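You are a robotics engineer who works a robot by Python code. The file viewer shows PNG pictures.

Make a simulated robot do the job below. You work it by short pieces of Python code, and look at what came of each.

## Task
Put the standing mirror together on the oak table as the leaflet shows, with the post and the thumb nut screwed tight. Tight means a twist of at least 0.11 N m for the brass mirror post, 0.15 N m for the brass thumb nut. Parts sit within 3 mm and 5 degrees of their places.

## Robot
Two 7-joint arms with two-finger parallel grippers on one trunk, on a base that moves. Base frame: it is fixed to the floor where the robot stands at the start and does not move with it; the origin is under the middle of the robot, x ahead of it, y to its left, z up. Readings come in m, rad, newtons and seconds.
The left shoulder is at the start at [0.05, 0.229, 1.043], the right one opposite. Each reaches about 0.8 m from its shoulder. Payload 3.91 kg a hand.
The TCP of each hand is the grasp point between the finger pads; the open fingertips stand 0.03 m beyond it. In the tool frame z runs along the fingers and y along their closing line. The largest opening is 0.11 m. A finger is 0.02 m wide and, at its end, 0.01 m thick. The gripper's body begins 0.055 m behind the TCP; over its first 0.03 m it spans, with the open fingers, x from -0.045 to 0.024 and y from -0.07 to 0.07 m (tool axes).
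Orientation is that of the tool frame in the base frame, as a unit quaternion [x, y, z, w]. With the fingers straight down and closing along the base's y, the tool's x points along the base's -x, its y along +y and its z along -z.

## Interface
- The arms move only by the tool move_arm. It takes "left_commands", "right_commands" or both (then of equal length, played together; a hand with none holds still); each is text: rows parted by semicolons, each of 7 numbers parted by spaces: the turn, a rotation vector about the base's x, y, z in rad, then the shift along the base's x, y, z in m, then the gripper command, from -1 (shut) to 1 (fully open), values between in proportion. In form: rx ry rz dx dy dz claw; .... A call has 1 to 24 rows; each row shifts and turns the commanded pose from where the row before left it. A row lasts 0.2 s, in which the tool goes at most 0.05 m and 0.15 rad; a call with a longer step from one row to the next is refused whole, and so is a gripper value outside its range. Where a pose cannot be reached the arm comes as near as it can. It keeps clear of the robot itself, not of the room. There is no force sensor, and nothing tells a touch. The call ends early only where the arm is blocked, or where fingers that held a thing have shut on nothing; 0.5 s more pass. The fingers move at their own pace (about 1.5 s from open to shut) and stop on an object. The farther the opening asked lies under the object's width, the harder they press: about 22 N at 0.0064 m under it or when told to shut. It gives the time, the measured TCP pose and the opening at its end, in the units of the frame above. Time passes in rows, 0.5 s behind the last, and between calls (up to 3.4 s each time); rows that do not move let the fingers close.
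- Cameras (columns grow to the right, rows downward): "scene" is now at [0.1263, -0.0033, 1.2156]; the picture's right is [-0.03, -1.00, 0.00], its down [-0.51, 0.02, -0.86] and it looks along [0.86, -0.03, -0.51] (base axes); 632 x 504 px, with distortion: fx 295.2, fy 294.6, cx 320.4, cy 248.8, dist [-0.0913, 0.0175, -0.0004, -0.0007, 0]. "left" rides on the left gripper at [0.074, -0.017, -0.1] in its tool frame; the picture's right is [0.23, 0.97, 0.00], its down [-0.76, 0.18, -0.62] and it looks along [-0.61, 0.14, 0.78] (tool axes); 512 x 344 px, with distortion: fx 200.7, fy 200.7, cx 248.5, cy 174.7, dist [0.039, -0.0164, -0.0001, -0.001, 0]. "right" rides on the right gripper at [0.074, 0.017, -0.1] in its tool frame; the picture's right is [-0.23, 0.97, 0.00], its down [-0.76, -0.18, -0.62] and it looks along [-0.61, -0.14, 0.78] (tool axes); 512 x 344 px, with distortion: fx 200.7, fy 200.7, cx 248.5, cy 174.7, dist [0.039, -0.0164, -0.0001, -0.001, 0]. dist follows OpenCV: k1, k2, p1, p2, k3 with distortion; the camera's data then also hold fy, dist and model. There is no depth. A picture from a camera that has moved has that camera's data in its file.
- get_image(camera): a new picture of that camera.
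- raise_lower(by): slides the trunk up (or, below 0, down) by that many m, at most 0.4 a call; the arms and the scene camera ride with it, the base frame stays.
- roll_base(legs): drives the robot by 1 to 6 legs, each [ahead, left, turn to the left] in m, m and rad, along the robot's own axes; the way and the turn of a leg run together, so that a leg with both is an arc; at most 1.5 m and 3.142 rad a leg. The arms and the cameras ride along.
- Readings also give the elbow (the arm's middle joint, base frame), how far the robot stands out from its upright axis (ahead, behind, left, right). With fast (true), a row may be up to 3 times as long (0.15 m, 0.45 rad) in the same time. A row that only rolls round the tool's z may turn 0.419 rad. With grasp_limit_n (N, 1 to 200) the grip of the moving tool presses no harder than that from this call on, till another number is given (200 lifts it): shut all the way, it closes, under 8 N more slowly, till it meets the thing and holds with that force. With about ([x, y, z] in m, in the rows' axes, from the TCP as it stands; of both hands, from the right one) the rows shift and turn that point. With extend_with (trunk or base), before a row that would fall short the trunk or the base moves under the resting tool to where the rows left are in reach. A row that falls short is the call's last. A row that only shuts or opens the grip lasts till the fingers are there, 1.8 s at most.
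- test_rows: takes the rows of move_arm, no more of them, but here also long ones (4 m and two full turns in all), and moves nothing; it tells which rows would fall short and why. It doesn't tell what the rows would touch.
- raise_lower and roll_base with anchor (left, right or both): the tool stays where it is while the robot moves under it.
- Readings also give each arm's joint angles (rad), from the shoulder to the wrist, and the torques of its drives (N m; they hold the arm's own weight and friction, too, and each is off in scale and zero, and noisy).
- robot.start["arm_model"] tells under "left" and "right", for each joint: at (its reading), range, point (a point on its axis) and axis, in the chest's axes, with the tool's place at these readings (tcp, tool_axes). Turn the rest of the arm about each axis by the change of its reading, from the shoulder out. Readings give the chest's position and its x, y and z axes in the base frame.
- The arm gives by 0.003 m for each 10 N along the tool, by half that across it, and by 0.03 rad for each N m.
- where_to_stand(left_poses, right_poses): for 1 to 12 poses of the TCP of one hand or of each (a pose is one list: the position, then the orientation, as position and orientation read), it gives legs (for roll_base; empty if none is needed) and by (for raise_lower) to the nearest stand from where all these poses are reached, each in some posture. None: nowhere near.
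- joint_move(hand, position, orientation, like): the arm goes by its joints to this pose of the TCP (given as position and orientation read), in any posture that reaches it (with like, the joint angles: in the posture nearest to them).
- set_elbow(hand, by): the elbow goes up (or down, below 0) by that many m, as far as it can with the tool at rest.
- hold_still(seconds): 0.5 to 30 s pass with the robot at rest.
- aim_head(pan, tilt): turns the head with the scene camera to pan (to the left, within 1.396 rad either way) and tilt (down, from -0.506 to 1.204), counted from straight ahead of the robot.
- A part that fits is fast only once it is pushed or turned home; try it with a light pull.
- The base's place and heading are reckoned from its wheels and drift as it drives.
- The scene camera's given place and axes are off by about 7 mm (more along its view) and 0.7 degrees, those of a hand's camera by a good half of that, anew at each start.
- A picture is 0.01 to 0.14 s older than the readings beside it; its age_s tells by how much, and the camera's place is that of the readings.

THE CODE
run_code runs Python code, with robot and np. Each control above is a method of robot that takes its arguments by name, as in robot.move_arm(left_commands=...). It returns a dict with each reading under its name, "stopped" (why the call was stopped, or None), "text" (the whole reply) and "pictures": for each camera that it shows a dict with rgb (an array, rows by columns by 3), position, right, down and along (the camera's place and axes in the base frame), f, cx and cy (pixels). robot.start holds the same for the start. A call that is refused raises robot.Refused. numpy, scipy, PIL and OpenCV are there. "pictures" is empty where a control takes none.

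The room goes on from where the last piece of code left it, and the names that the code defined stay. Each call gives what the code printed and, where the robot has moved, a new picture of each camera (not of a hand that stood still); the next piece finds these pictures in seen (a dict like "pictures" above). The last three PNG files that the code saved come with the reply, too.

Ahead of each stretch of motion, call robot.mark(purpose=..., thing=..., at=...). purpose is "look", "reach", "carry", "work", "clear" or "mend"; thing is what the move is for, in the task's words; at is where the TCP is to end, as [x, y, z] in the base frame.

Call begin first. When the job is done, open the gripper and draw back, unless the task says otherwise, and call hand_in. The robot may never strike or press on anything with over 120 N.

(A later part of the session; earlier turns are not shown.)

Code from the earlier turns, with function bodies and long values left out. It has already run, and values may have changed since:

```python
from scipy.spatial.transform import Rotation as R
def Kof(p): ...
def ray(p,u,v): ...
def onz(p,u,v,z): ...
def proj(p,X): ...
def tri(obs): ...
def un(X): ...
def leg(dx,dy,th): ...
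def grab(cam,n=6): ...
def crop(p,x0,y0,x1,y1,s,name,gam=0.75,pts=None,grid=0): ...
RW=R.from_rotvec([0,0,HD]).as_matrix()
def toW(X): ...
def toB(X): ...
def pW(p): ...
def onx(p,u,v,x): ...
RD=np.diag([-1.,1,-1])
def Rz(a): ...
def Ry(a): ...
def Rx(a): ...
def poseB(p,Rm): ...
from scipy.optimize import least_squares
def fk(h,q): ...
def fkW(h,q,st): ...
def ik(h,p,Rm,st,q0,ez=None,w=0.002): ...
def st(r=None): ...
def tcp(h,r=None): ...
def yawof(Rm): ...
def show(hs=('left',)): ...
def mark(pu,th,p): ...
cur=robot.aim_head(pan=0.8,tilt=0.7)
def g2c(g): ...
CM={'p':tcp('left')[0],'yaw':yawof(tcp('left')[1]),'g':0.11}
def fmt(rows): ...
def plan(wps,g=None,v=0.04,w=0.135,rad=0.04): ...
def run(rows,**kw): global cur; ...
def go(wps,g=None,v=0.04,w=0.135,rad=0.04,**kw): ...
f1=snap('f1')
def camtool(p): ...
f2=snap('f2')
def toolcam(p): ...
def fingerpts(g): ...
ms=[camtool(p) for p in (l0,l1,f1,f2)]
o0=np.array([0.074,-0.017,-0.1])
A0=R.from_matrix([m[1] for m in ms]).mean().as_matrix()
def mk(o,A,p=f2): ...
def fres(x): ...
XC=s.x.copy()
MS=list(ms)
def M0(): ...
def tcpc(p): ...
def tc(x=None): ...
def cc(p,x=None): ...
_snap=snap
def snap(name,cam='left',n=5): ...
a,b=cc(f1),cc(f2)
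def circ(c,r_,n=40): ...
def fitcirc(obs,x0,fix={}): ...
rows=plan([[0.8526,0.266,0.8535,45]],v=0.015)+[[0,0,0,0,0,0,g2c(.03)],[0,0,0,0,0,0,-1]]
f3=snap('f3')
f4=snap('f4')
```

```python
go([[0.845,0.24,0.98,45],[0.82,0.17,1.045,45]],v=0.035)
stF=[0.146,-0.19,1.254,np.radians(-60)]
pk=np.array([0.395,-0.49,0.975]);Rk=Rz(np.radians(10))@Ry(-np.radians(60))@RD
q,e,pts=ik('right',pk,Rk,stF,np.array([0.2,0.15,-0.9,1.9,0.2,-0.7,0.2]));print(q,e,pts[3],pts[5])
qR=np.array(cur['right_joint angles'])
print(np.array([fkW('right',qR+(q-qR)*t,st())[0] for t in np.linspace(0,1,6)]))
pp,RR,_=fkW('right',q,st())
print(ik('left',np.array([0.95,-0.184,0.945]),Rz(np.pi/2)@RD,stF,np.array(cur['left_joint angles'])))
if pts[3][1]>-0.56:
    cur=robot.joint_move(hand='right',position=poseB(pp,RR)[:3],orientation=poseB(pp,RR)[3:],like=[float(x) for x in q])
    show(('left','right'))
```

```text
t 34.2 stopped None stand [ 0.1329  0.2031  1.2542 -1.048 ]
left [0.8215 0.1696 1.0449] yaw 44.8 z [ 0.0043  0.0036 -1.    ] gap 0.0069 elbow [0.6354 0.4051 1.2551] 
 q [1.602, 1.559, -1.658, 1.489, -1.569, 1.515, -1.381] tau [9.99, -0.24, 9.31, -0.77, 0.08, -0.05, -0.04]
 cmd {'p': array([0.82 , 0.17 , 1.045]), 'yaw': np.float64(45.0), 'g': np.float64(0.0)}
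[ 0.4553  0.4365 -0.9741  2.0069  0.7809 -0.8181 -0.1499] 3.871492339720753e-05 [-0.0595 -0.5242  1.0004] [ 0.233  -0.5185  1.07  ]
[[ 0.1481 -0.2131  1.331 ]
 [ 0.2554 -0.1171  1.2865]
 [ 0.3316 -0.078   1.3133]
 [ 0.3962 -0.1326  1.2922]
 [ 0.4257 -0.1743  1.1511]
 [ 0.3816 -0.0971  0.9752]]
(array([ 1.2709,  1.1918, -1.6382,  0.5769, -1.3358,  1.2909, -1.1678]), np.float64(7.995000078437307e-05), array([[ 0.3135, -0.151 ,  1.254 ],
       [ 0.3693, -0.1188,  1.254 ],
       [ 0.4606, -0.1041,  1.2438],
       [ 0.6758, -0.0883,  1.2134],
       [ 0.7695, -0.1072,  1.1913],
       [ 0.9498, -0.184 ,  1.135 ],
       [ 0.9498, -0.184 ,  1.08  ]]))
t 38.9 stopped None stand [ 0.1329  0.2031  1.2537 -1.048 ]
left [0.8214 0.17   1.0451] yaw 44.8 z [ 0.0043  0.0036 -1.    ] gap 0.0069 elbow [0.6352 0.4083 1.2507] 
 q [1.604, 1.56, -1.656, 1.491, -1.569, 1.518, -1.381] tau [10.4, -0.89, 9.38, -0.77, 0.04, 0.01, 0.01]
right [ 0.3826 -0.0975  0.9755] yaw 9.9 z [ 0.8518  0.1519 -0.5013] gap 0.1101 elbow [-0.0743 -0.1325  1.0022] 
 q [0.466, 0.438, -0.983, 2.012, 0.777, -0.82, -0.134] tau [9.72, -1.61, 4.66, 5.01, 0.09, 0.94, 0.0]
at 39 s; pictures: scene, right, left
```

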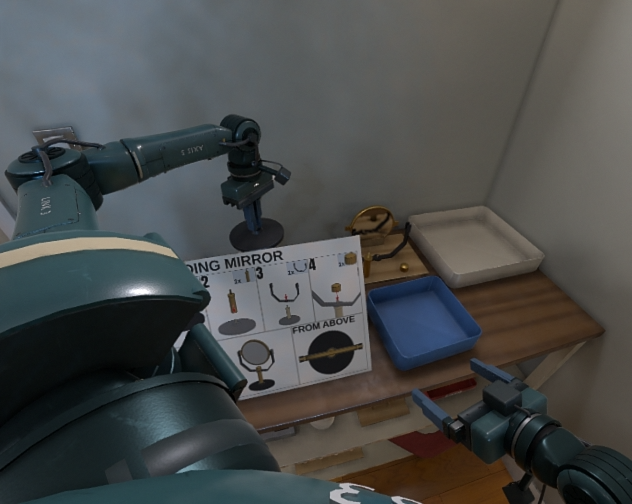

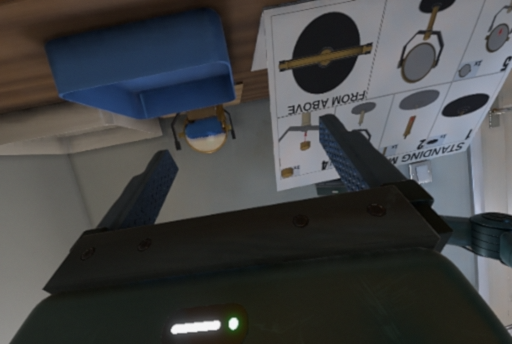

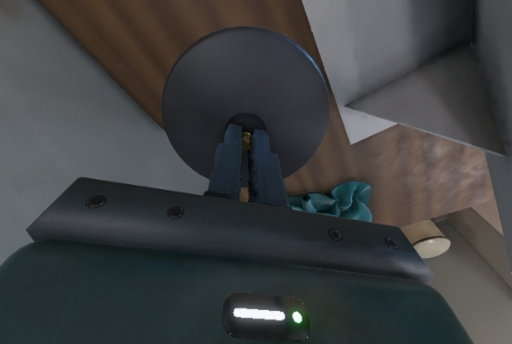

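```python
r4=snap('r4','right');crop(r4,250,0,512,200,4,'a.png')
d=Rz(-st()[3])@np.array([0.008,-0.385,0])
cur=robot.roll_base(legs=[[float(d[0]),float(d[1]),0]])
show(('left','right'));print(cur['stands out'])
g1=snap('g1');s5=snap('s5','scene');r5=snap('r5','right')
```

```text
t 49.2 stopped None stand [ 0.1438 -0.1878  1.2523 -1.0418]
left [ 0.8313 -0.2146  1.0441] yaw 45.2 z [ 0.002  -0.0002 -1.    ] gap 0.0069 elbow [0.6418 0.0213 1.254 ] 
 q [1.604, 1.559, -1.656, 1.491, -1.569, 1.518, -1.381] tau [10.18, -0.57, 9.48, -0.78, 0.09, -0.09, 0.0]
right [ 0.3929 -0.4842  0.9754] yaw 10.2 z [ 0.8506  0.1564 -0.502 ] gap 0.1101 elbow [-0.0617 -0.5239  1.0007] 
 q [0.466, 0.44, -0.983, 2.012, 0.778, -0.819, -0.134] tau [9.9, -1.86, 4.78, 5.14, 0.01, 0.95, -0.02]
[0.455, 0.295, 0.629, 0.413]
 tcp by cam [ 0.8319 -0.2145  1.0453] yaw 45.14 [ 0.0021  0.0025 -1.    ]
at 49 s; pictures: scene, right, left, a.png
```

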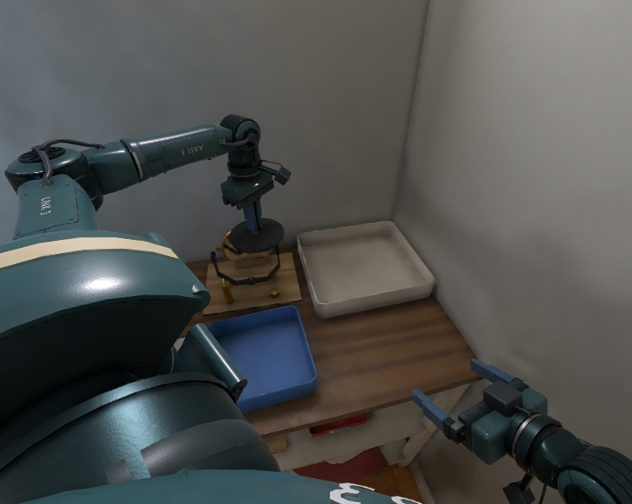

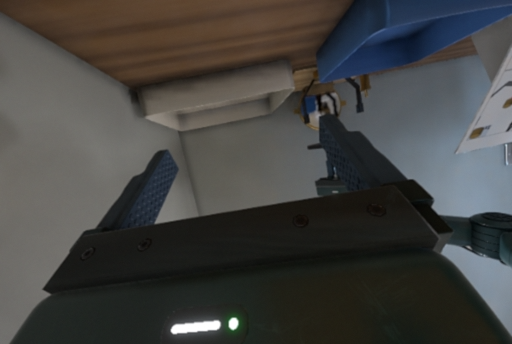

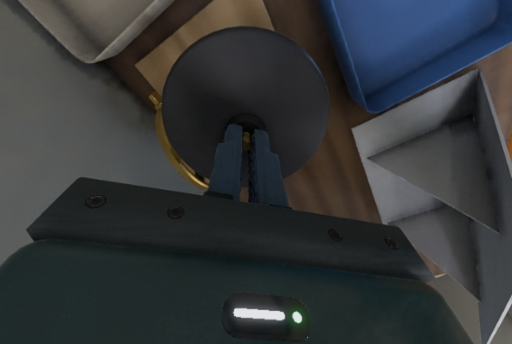

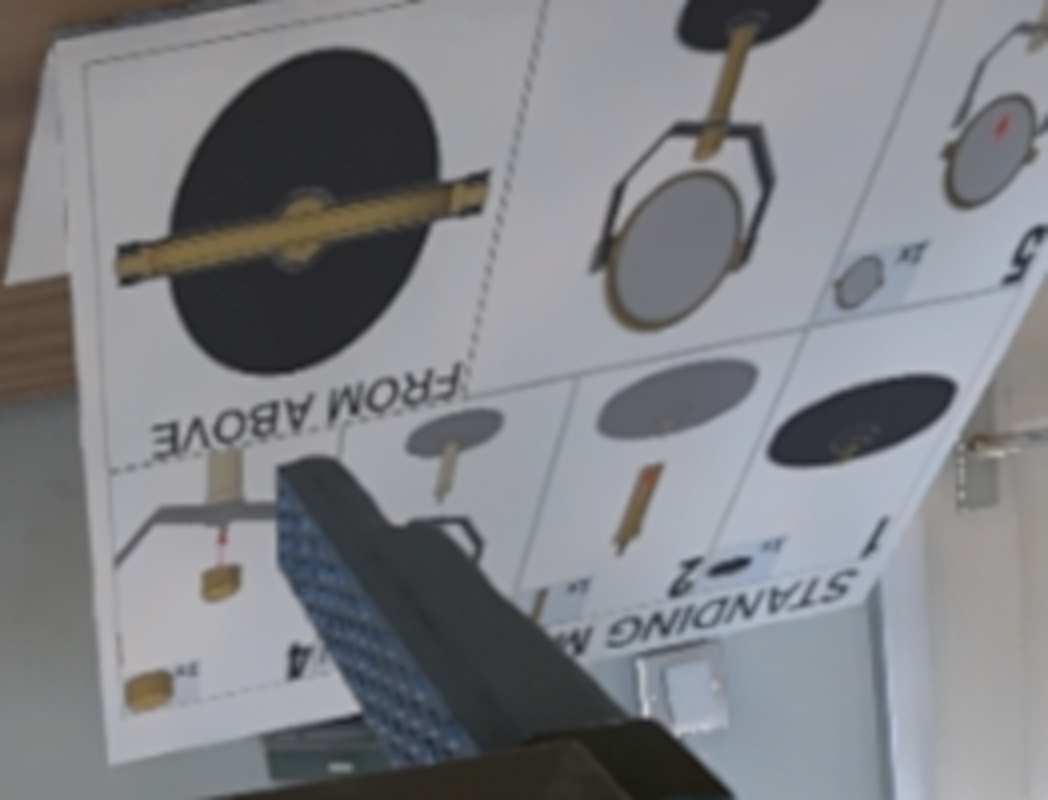

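```python
zt=0.797
for n,uv,z in [('edge',(340,415),zt),('edge',(440,391),zt),('bin near R',(318,377),zt+.055),('bin far R',(298,308),zt+.055),('tray',(325,318),zt),('tray',(428,297),zt),('end',(460,332),zt),('post',(229,301),zt+.006),('nut',(275,294),zt+.012)]:
    print(n,onz(s5,*uv,z))
print('tray r',onz(r5,145,88,zt),onz(r5,285,61,zt),'bin',onz(r5,350,5,zt),'end',onz(r5,60,42,zt))
print(proj(r5,[[0.585,-0.465,z] for z in (0.8,0.833,0.9,1.02,1.1)]))
print('leaf top', tri([(cc(g1),480,341),(r5,456,152)]))
```

```text
edge [ 0.4503 -0.3244  0.797 ]
edge [ 0.4423 -0.5412  0.797 ]
bin near R [ 0.5117 -0.2949  0.852 ]
bin far R [ 0.6898 -0.2887  0.852 ]
tray [ 0.6857 -0.3545  0.797 ]
tray [ 0.6837 -0.6451  0.797 ]
end [ 0.5607 -0.6666  0.797 ]
post [ 0.7942 -0.1188  0.803 ]
nut [ 0.7851 -0.2416  0.809 ]
tray r [ 0.7351 -0.6522  0.797 ] [ 0.7294 -0.3465  0.797 ] bin [ 0.5742 -0.2916  0.797 ] end [ 0.545  -0.6685  0.797 ]
[[229.6851  34.3676]
 [234.5252  58.8998]
 [243.7971 105.9404]
 [258.8688 182.3334]
 [268.125  229.1492]]
leaf top (array([0.7376, 0.0398, 1.0876]), [0.012471279694960978, 0.012471279694960995])
at 49 s; pictures: none, as the robot has not moved
```

```python
t,Rm=tcpc(g1);CM['p']=(t+tcp('left')[0])/2;CM['yaw']=45.3
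mark('carry','mirror foot',[0.585,-0.465,0.853])
rows=plan([[0.60,-0.45,1.0,55],[0.585,-0.465,0.90,60],[0.585,-0.465,0.862,60]],v=0.035,rad=0.07)
rows+=[[0,0,0,0,0,-0.005,-1],[0,0,0,0,0,-0.003,-1],[0,0,0,0,0,-0.002,-1]]
run(rows)
w1=snap('w1');rw1=snap('rw1','right')
crop(rw1,170,0,300,110,8,'a.png',grid=10)
```

```text
t 53.2 stopped None stand [ 0.1426 -0.1877  1.2518 -1.0419]
left [ 0.5845 -0.4654  0.8542] yaw 59.8 z [-0.0003  0.006  -1.    ] gap 0.0069 elbow [ 0.6511 -0.2011  1.1718] 
 q [1.251, 0.775, -1.785, 1.552, -1.812, 1.141, -0.201] tau [17.04, 0.74, 8.17, 1.2, -0.03, 0.01, 0.04]
 cmd {'p': array([ 0.585, -0.465,  0.852]), 'yaw': np.float64(59.99999999999999), 'g': np.float64(0.0)}
 tcp by cam [ 0.585  -0.4649  0.854 ] yaw 59.79 [ 0.001   0.0058 -1.    ]
at 53 s; pictures: scene, left, a.png
```

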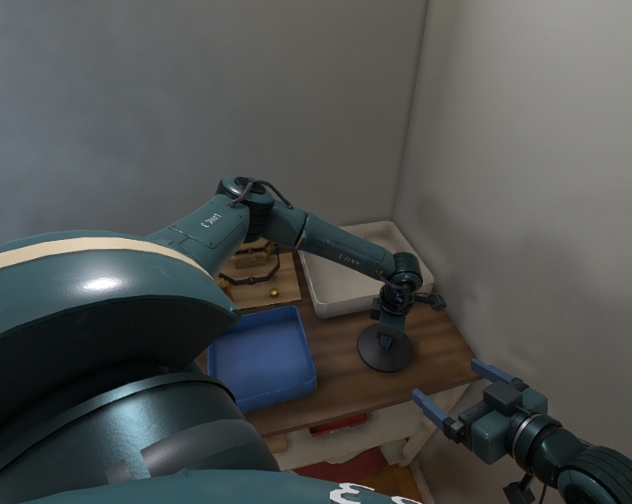

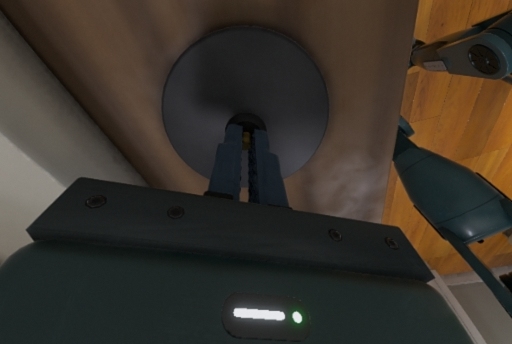

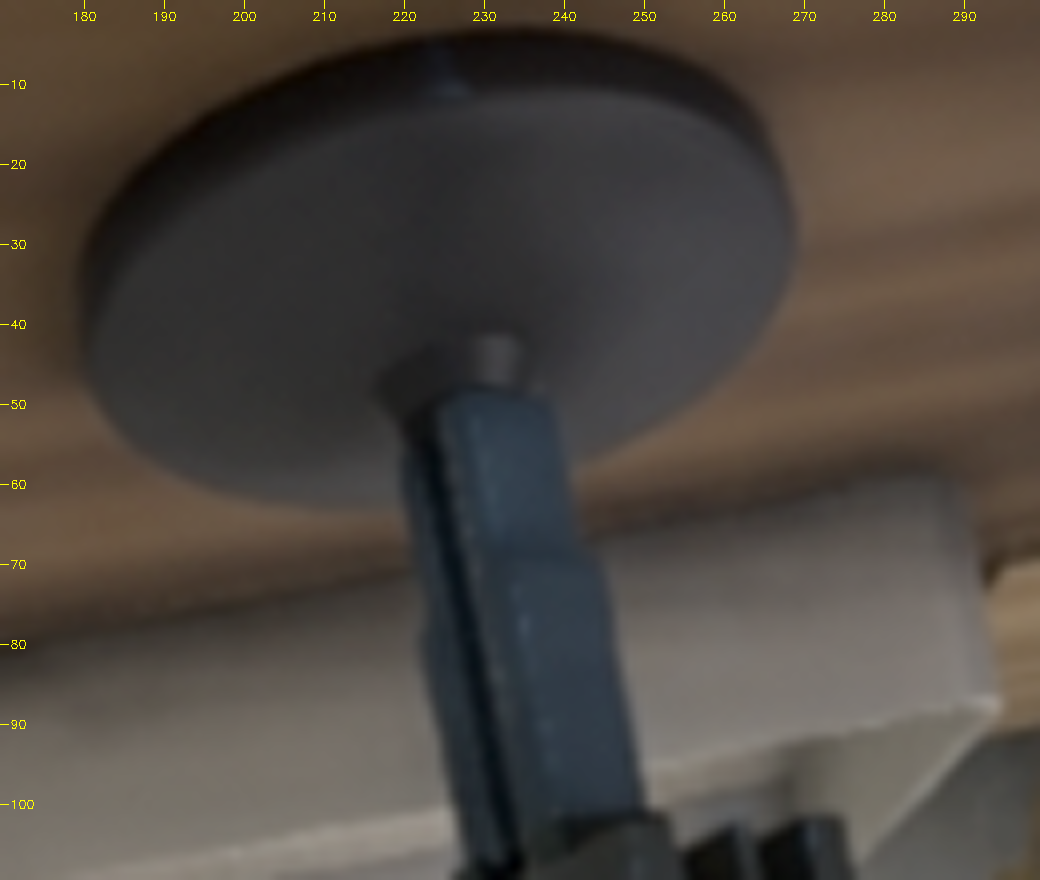

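```python
print('scene bias',onz(snap('sw1','scene'),385.5,347.5,0.803))
mark('clear','mirror foot',[0.585,-0.465,0.92])
run([[0,0,0,0,0,0,g2c(0.045)]])
w2=snap('w2');rw2=snap('rw2','right')
mark('reach','brass mirror post',[0.806,-0.118,0.875])
go([[0.585,-0.465,0.95,70],[0.72,-0.25,1.02,135],[0.805,-0.122,1.01,175]],rad=0.07)
p1=snap('p1');rw3=snap('rw3','right');sw3=snap('sw3','scene')
crop(w2,190,95,310,195,9,'a.png',0.7,pts=proj(tc(),[[0,0,z] for z in (0.02,0.03)]),grid=10)
crop(rw3,200,25,270,80,14,'b.png',grid=10)
crop(p1,170,20,330,160,6,'c.png',grid=10)
```

```text
scene bias [ 0.5655 -0.4683  0.803 ]
t 54.6 stopped None stand [ 0.143  -0.1867  1.2535 -1.0418]
left [ 0.5843 -0.4653  0.854 ] yaw 59.7 z [-0.0003  0.006  -1.    ] gap 0.0457 elbow [ 0.6489 -0.2034  1.1712] 
 q [1.25, 0.773, -1.785, 1.55, -1.81, 1.141, -0.202] tau [13.4, 1.47, 5.62, 0.44, 0.04, -0.01, 0.03]
 cmd {'p': array([ 0.585, -0.465,  0.852]), 'yaw': np.float64(59.99999999999999), 'g': np.float64(0.045)}
 tcp by cam [ 0.5847 -0.4647  0.8538] yaw 59.76 [ 0.0012  0.006  -1.    ]
t 58.7 stopped None stand [ 0.142  -0.187   1.2524 -1.0419]
left [ 0.8042 -0.12    1.0118] yaw 174.9 z [-0.0047 -0.0042 -1.    ] gap 0.0457 elbow [0.5968 0.0905 1.2569] 
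 q [1.499, 1.829, -1.676, 1.653, -1.56, 1.396, 0.771] tau [2.53, 0.63, 6.35, -0.78, -0.05, -0.11, -0.04]
 cmd {'p': array([ 0.805, -0.122,  1.01 ]), 'yaw': np.float64(175.00000000000003), 'g': np.float64(0.045)}
 tcp by cam [ 0.8047 -0.1193  1.0118] yaw 174.91 [-0.0057 -0.0019 -1.    ]
at 59 s; pictures: scene, left, a.png, b.png, c.png
```

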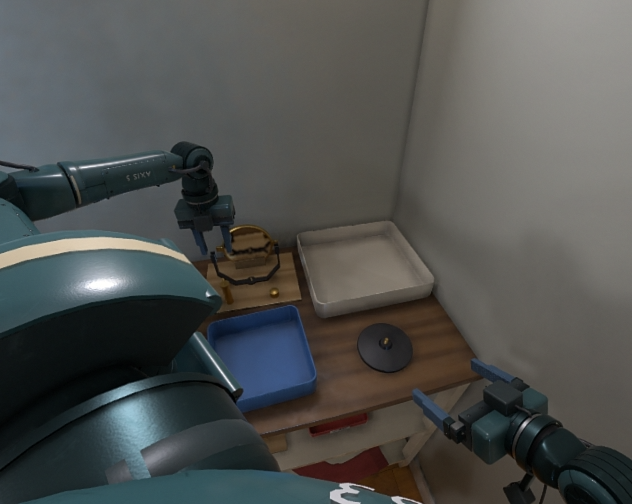

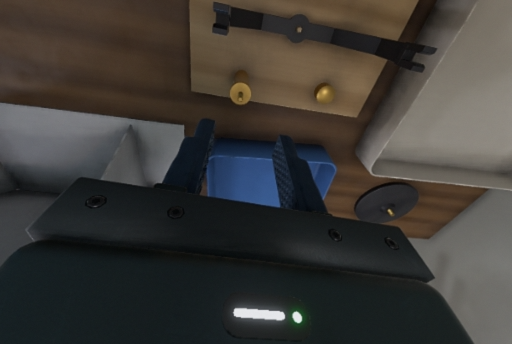

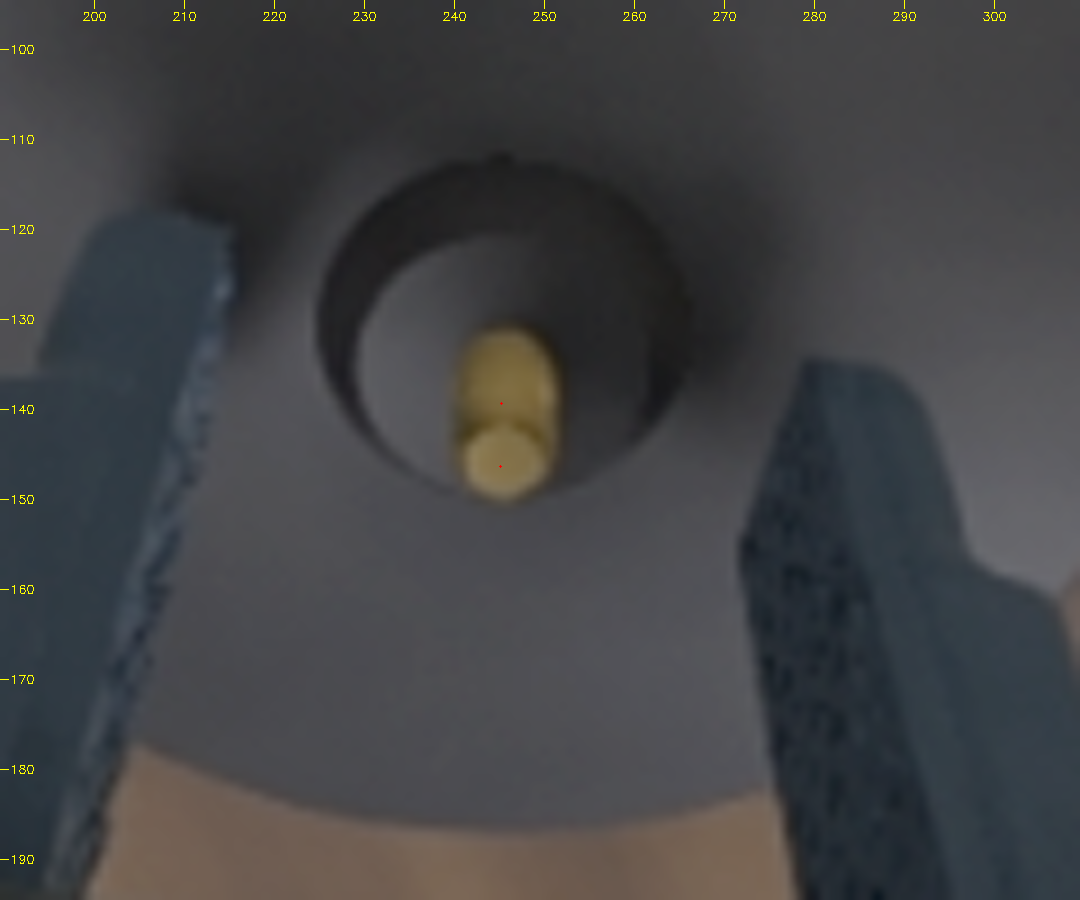

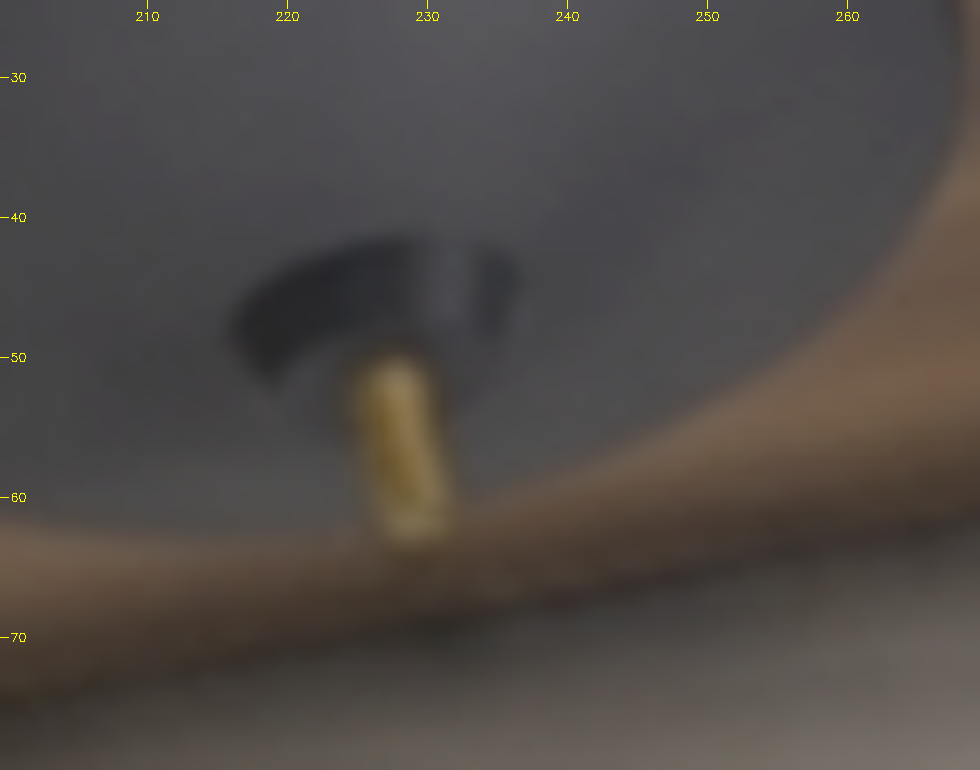

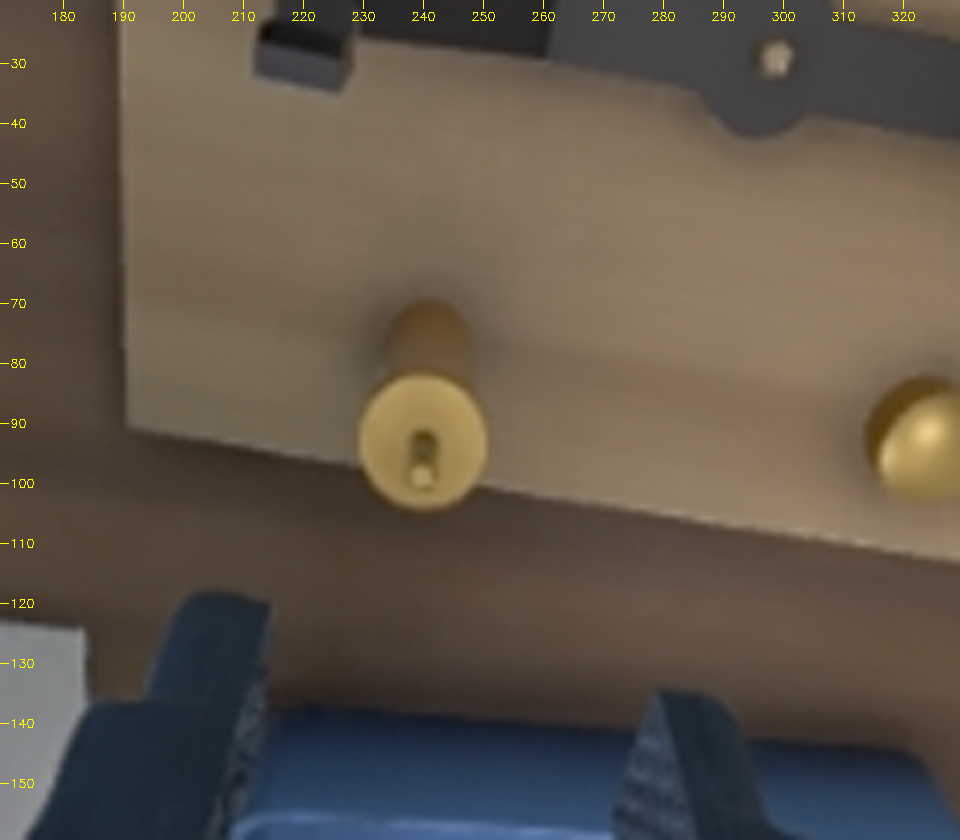

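```python
a=cc(p1)
print('stud',tri([(cc(w2),245.4,145.8),(a,392.5,214),(rw3,229,62)]),onz(cc(w2),245.4,145.8,0.834))
for z in (0.80,0.805,0.81): print(onz(a,241,76.7,z),onz(a,240,93,z+.07),onz(a,239.7,98.7,z+.088))
crop(p1,200,0,445,110,5,'a.png',0.6,grid=10)
crop(sw3,195,215,310,320,9,'b.png',0.7,grid=10)
```

```text
stud (array([ 0.584 , -0.4692,  0.8337]), [0.0037787942165378886, 0.0041366326880888605, 0.006278771389150905]) [ 0.5843 -0.465   0.834 ]
[ 0.8023 -0.1125  0.8   ] [ 0.8017 -0.1129  0.87  ] [ 0.8013 -0.1131  0.888 ]
[ 0.8035 -0.1125  0.805 ] [ 0.8033 -0.1129  0.875 ] [ 0.803 -0.113  0.893]
[ 0.8047 -0.1124  0.81  ] [ 0.8049 -0.1128  0.88  ] [ 0.8047 -0.113   0.898 ]
at 59 s; pictures: a.png, b.png
```

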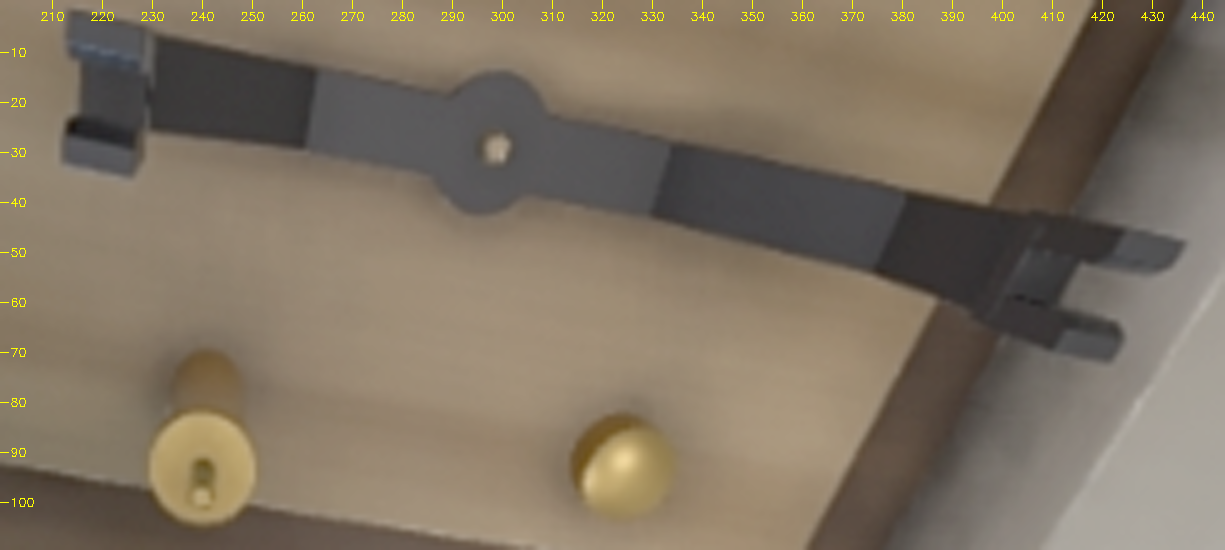

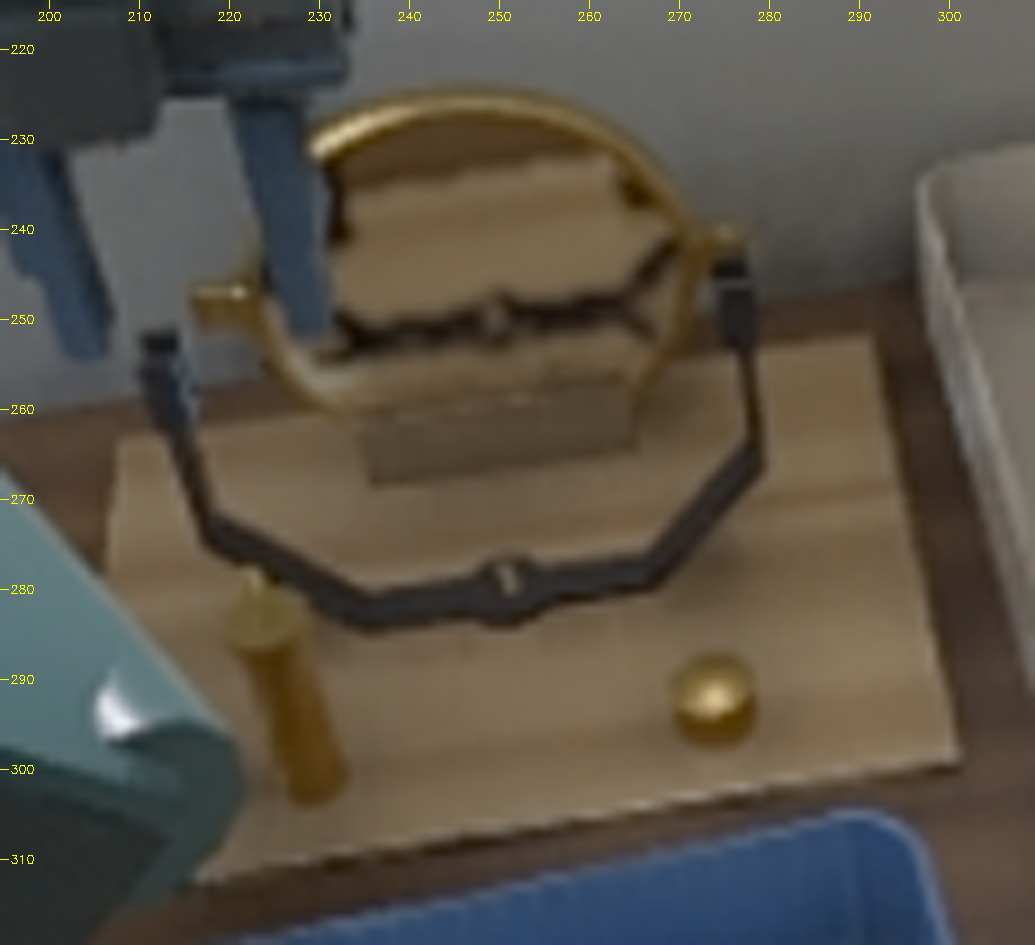

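```python
go([[0.8035,-0.1145,0.925,178]],v=0.03)
p2=snap('p2')
crop(p2,205,85,295,165,11,'a.png',0.7,pts=proj(tc(),[[0,0,z] for z in (0.03,0.05,0.12)]),grid=10)
crop(p2,180,0,512,160,3.5,'b.png',0.6,grid=20)
```

```text
t 60.1 stopped None stand [ 0.1421 -0.187   1.2524 -1.0418]
left [ 0.8029 -0.1139  0.9265] yaw 177.8 z [-0.0037 -0.0026 -1.    ] gap 0.0457 elbow [0.6115 0.0736 1.2529] 
 q [1.377, 1.752, -1.859, 1.574, -1.525, 1.098, 0.805] tau [3.2, 2.72, 5.84, -0.77, -0.02, 0.03, 0.06]
 cmd {'p': array([ 0.8035, -0.1145,  0.925 ]), 'yaw': np.float64(177.99999999999997), 'g': np.float64(0.045)}
 tcp by cam [ 0.8017 -0.1126  0.926 ] yaw 177.59 [-0.0073 -0.0027 -1.    ]
at 60 s; pictures: scene, left, a.png, b.png
```

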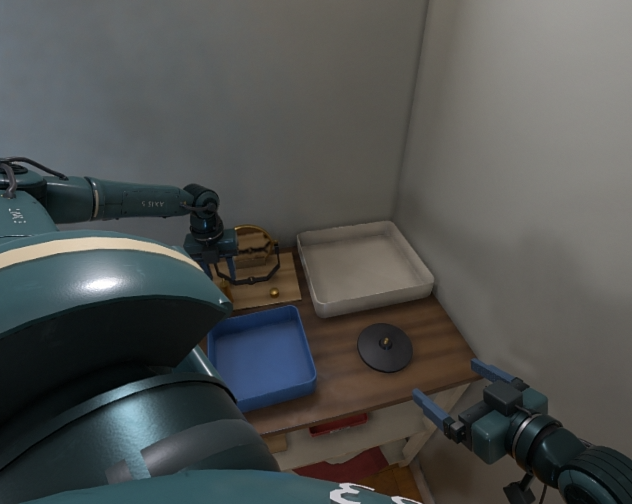

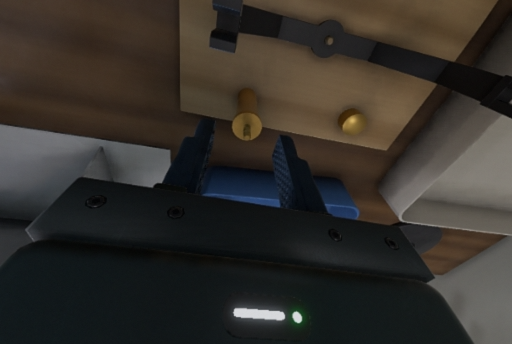

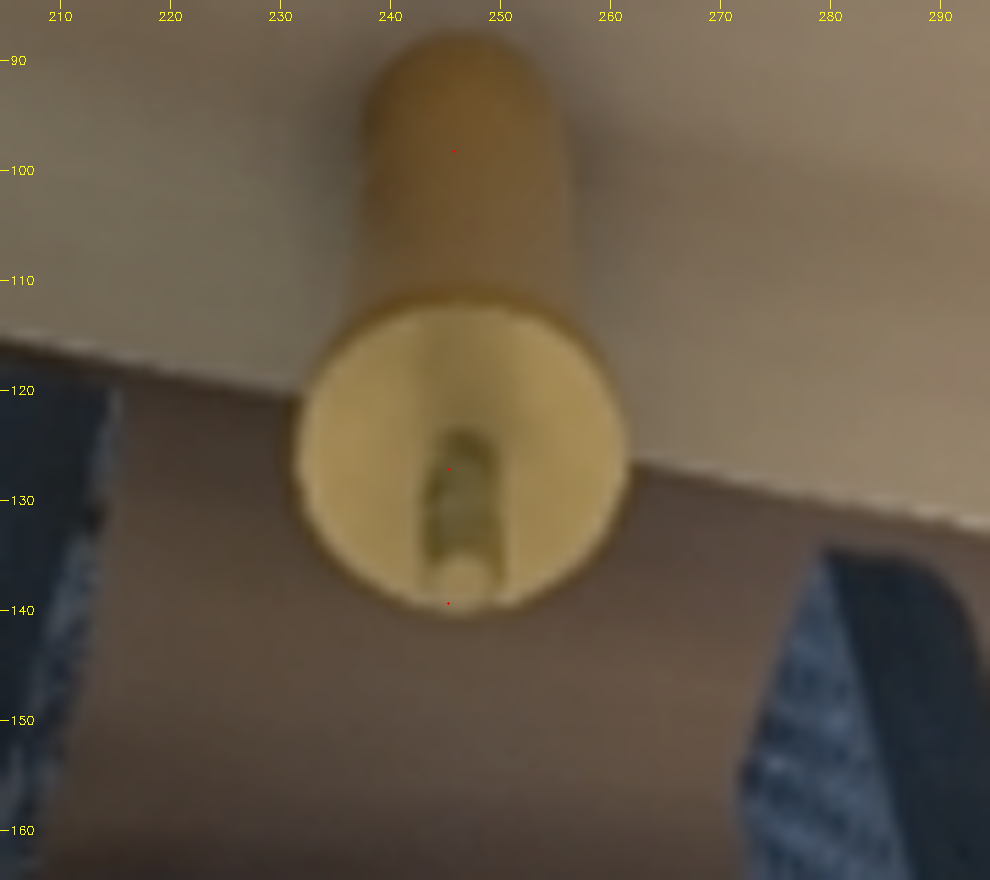

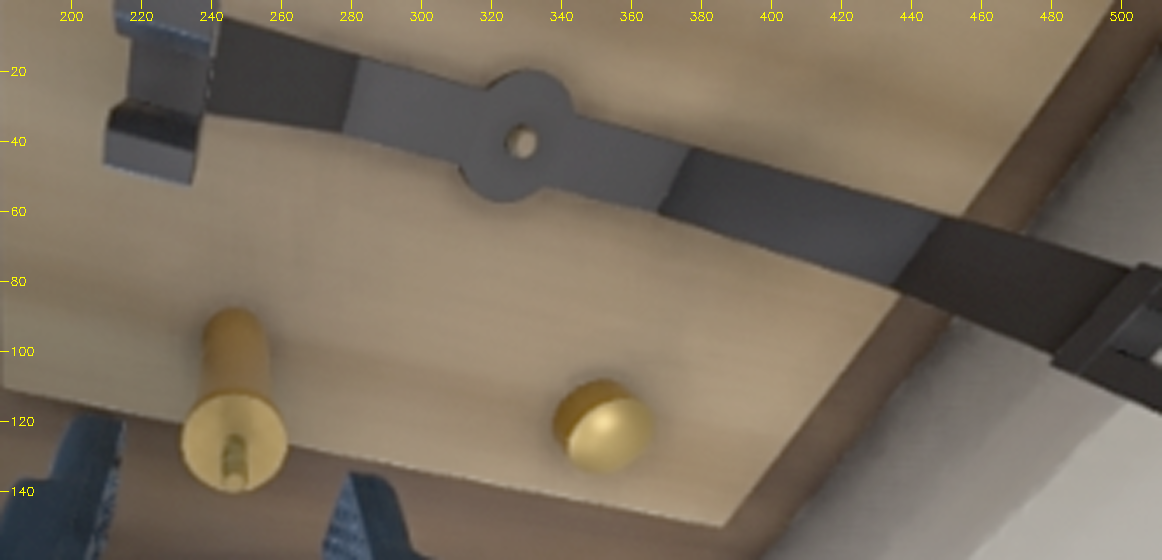

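```python
a,b=cc(p1),cc(p2)
for n,u1,u2 in [('collar',(240,93),(246.5,126.3)),('stud top',(239.7,98.7),(246.5,137.5)),('board FL',(190.5,90.5),(180.5,110.3)),('board FR',(357.5,117),(386,149.5)),('peg top',(298.8,29.3),(329.5,40.6)),('bend a',(262.8,12.8),(282.3,15.5)),('bend b',(261,29.5),(277.5,37.5)),('bend c',(333.5,28),(377.5,41.5)),('bend d',(330,43),(367.8,60.5)),('bend e',(381,38),(449,61)),('bend f',(374.5,54),(434.5,81.8)),('fork',(211.8,32),(209.3,46.5)),('fork2',(226,34.8),(234.5,52.3)),('nut',(325.3,94),(353.5,123.5)),('hub',(297,28),(327,38.5))]:
    print(n,tri([(a,*u1),(b,*u2)]))
print(fitcirc([(a,[(229.3,93),(250.6,93.3),(240,81.6),(240,104.5)]),(b,[(231.4,126),(261.6,126.5),(246.5,112),(246.5,140.3)])],[.8,-.11,.87,.012]))
print(fitcirc([(a,[(234.2,76.7),(248,76.7),(241,69.5)]),(b,[(237.7,96.5),(256,96.5),(246.8,87.5)])],[.8,-.11,.80,.009]))
```

```text
collar (array([ 0.8063, -0.1128,  0.8844]), [8.13726359031555e-05, 8.13726359030979e-05])
stud top (array([ 0.8057, -0.113 ,  0.9006]), [0.00010241079974202224, 0.00010241079974189244])
board FL (array([ 0.7764, -0.0439,  0.8109]), [0.0009475984420757659, 0.0009475984420758091])
board FR (array([ 0.7684, -0.3056,  0.8022]), [0.0007917187710926889, 0.0007917187710927443])
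peg top (array([ 0.8666, -0.1736,  0.8213]), [0.0005882201556929242, 0.0005882201556929363])
bend a (array([ 0.8752, -0.1292,  0.8209]), [0.0006619441205776317, 0.0006619441205776117])
bend b (array([ 0.8602, -0.13  ,  0.8182]), [0.000433414604792202, 0.00043341460479193286])
bend c (array([ 0.8733, -0.2121,  0.8248]), [0.000559277893128656, 0.0005592778931288864])
bend d (array([ 0.8584, -0.2171,  0.8155]), [0.000599559328748866, 0.0005995593287491738])
bend e (array([ 0.8724, -0.2534,  0.8575]), [0.0006043386801857985, 0.0006043386801860383])
bend f (array([ 0.8577, -0.2553,  0.8558]), [0.0007738558420170364, 0.0007738558420172403])
fork (array([ 0.8621, -0.0895,  0.9465]), [0.0003279271839536756, 0.0003279271839537018])
fork2 (array([ 0.8616, -0.0983,  0.9432]), [7.276005836002017e-05, 7.276005836015152e-05])
nut (array([ 0.8017, -0.2317,  0.8232]), [0.000506519121168598, 0.0005065191211686324])
hub (array([ 0.8674, -0.1716,  0.819 ]), [0.0005388170040756273, 0.0005388170040755984])
(array([ 0.8057, -0.1129,  0.884 ,  0.0118]), array([-0. ,  0. ,  0.4,  0.3, -0.1, -0.2, -0.1,  0. ]))
(array([ 0.8073, -0.1128,  0.8222,  0.0092]), array([ 0.1, -0.1, -0.1, -0.1,  0. ,  0.1]))
at 60 s; pictures: none, as the robot has not moved
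```

```python
go([[0.8062,-0.1143,0.895,178]],v=0.02)
p3=snap('p3')
crop(p3,205,95,295,180,11,'a.png',0.7,pts=proj(tc(),[[0,0,z] for z in (0.0,0.015,0.085)]),grid=10)
```

```text
t 61.1 stopped None stand [ 0.1421 -0.187   1.2524 -1.0418]
left [ 0.8059 -0.1134  0.8965] yaw 177.8 z [-0.0054 -0.0016 -1.    ] gap 0.0457 elbow [0.6235 0.0594 1.25  ] 
 q [1.332, 1.691, -1.92, 1.51, -1.489, 0.993, 0.787] tau [3.28, 2.98, 5.34, -0.91, -0.05, -0.07, 0.07]
 cmd {'p': array([ 0.8062, -0.1143,  0.895 ]), 'yaw': np.float64(178.0), 'g': np.float64(0.045)}
 tcp by cam [ 0.8056 -0.113   0.8963] yaw 177.67 [-0.0085 -0.0028 -1.    ]
at 61 s; pictures: scene, left, a.png
```

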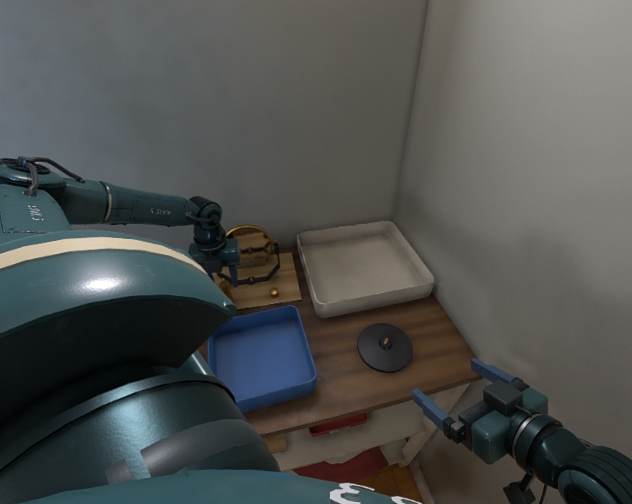

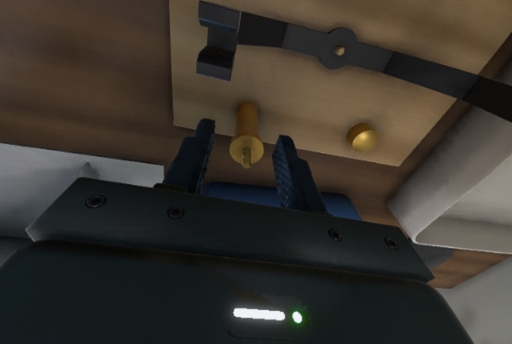

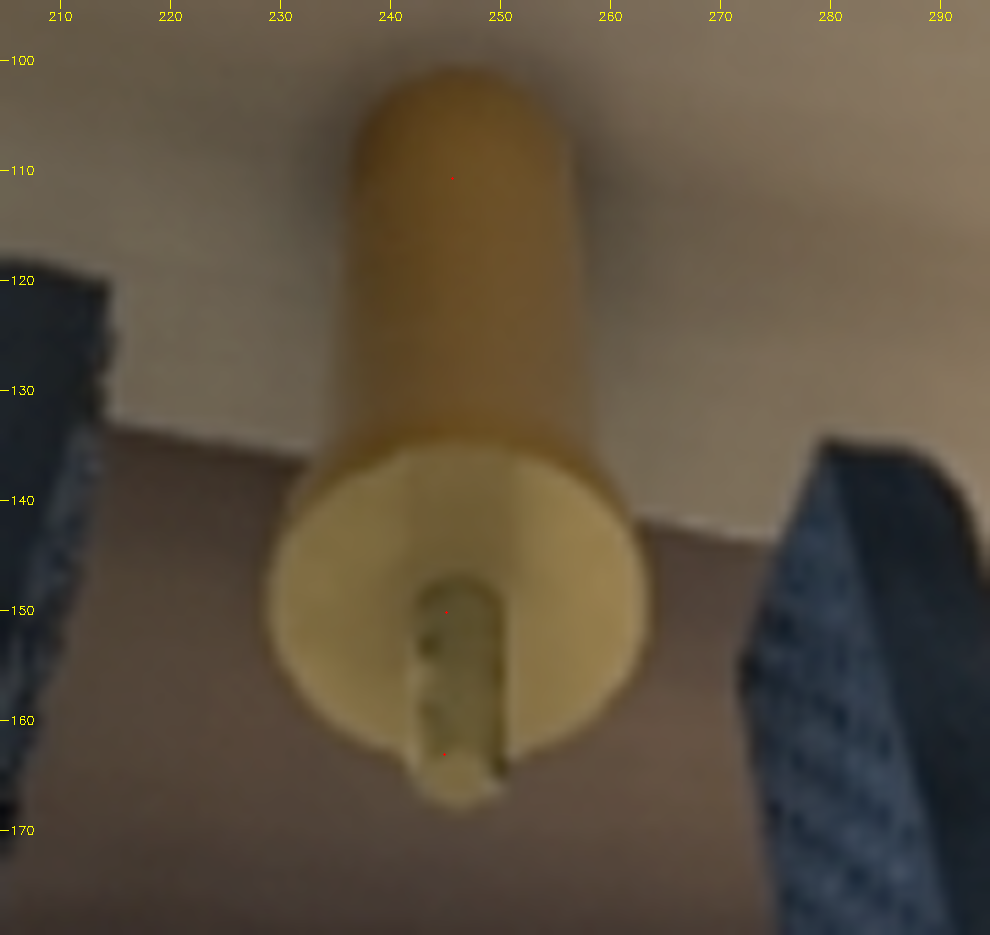

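```python
a,b,c=cc(p1),cc(p2),cc(p3)
x,e=fitcirc([(a,[(229.3,93),(250.6,93.3),(240,81.6),(240,104.5)]),(b,[(231.4,126),(261.6,126.5),(246.5,112),(246.5,140.3)]),(c,[(228.8,149),(263.6,149.5),(246,134.5),(241,163.5),(251.5,163.5)])],[.8,-.11,.87,.012]);print(x,e)
print(tri([(a,239.7,98.7),(b,246.5,137.5),(c,246,165.3)]))
print(fitcirc([(a,[(234.2,76.7),(248,76.7),(241,69.5)]),(b,[(237.7,96.5),(256,96.5),(246.8,87.5)]),(c,[(236.7,110),(256.3,110),(246.3,100.7)])],[.8,-.11,.80,.009],{0:x[0]}))
t,Rm=tcpc(p3);off=Rm.T@(x[:3]-t);print('in tool',off)
```

```text
[ 0.8037 -0.1137  0.8785  0.0121] [ 0.4 -0.6  0.7 -0.1  0.4 -0.5 -0.6  0.7 -0.6  0.6  0.2 -0.4 -0. ]
(array([ 0.8047, -0.1134,  0.8978]), [0.00027136153545360763, 0.0005224025770851057, 0.0005583720931959682])
(array([ 0.8037, -0.1138,  0.8089,  0.0096]), array([ 0.6, -0.5,  0.3,  0.2, -0. , -0.3, -0.7,  0.3,  0.2,  0. ]))
in tool [-0.0017  0.0007  0.0178]
at 61 s; pictures: none, as the robot has not moved
```

```python
def row(d=(0,0,0),yaw=0,g=None): return [0,0,np.radians(yaw),*(RW@np.array(d,float)),g2c(CM['g'] if g is None else g)]
run([row((-0.0012,-0.0005,0),g=0.03),row(g=0)])
p4=snap('p4')
mark('carry','brass mirror post',[0.5845,-0.465,0.92])
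go([[*CM['p'][:2],0.945,178]],v=0.025)
p5=snap('p5')
crop(p4,205,95,295,180,8,'a.png',0.7,pts=proj(tc(),[[0,0,z] for z in (0.0,0.015,0.085)]),grid=10)
crop(p5,205,95,295,180,8,'b.png',0.7,pts=proj(tc(),[[0,0,z] for z in (0.0,0.015,0.085)]),grid=10)
```

```text
t 61.8 stopped None stand [ 0.1421 -0.187   1.2524 -1.0419]
left [ 0.8029 -0.1155  0.8962] yaw 177.9 z [-0.0072 -0.0007 -1.    ] gap 0.0232 elbow [0.6223 0.0619 1.2522] 
 q [1.33, 1.695, -1.918, 1.518, -1.494, 0.993, 0.801] tau [3.27, 3.3, 5.18, -0.97, 0.05, 0.05, 0.04]
 cmd {'p': array([ 0.805 , -0.1148,  0.895 ]), 'yaw': np.float64(178.0), 'g': np.float64(0.0)}
 tcp by cam [ 0.8042 -0.1142  0.8966] yaw 178.01 [-0.0067 -0.0015 -1.    ]
t 63.0 stopped None stand [ 0.1422 -0.1862  1.2505 -1.0418]
left [ 0.8043 -0.1138  0.9458] yaw 177.9 z [-0.0089  0.0003 -1.    ] gap 0.023 elbow [0.6079 0.0798 1.2525] 
 q [1.4, 1.782, -1.805, 1.595, -1.536, 1.175, 0.808] tau [3.3, 2.58, 6.5, -0.68, 0.1, -0.04, -0.01]
 cmd {'p': array([ 0.805 , -0.1148,  0.945 ]), 'yaw': np.float64(178.0), 'g': np.float64(0.0)}
 tcp by cam [ 0.804  -0.113   0.9469] yaw 177.95 [-0.0066 -0.001  -1.    ]
at 63 s; pictures: scene, left, a.png, b.png
```

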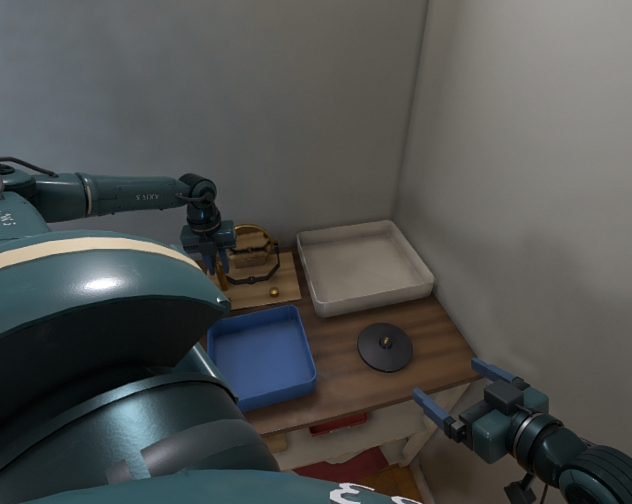

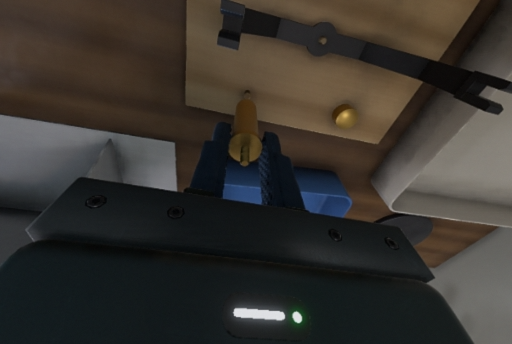

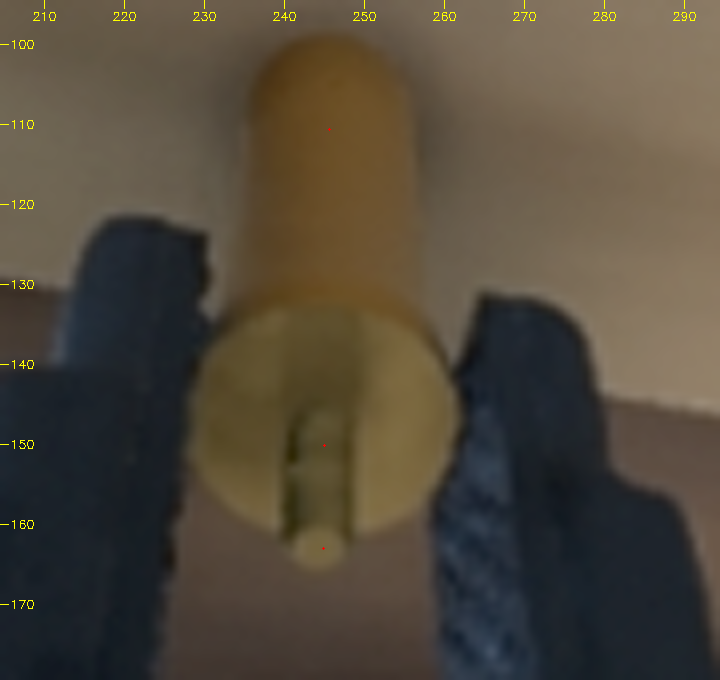

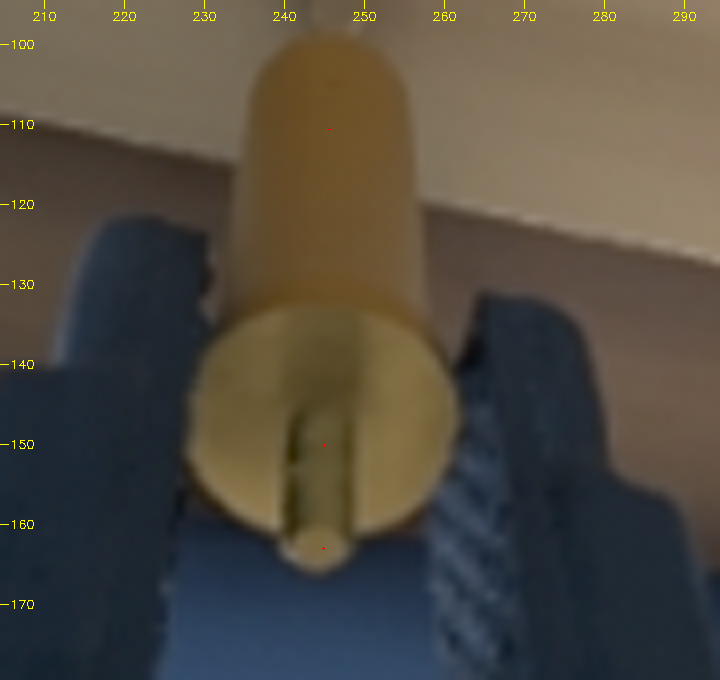

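```python
go([[0.78,-0.14,1.0,183],[0.60,-0.44,1.0,220],[0.5845,-0.465,0.935,225]],rad=0.06)
w3=snap('w3');rw4=snap('rw4','right');sw4=snap('sw4','scene')
crop(w3,195,50,295,175,7,'a.png',0.7,pts=np.r_[proj(tc(),[[0,0,z] for z in (0.0,0.018,0.088)]),proj(cc(w3),circ([0.5843,-0.465,0.8153],0.0157))],grid=10)
crop(rw4,195,30,280,140,8,'b.png',grid=10)
```

```text
t 66.4 stopped None stand [ 0.1418 -0.1874  1.2522 -1.0418]
left [ 0.5831 -0.4651  0.9378] yaw -134.9 z [-0.0041 -0.0017 -1.    ] gap 0.023 elbow [ 0.6625 -0.1877  1.2105] 
 q [1.389, 0.859, -1.726, 1.705, -1.728, 1.297, 2.707] tau [14.25, 0.19, 6.82, 0.12, 0.12, 0.09, 0.05]
 cmd {'p': array([ 0.5845, -0.465 ,  0.935 ]), 'yaw': np.float64(225.0), 'g': np.float64(0.0)}
 tcp by cam [ 0.5828 -0.4636  0.9375] yaw -134.82 [-0.0064 -0.0003 -1.    ]
at 66 s; pictures: scene, left, a.png, b.png
```

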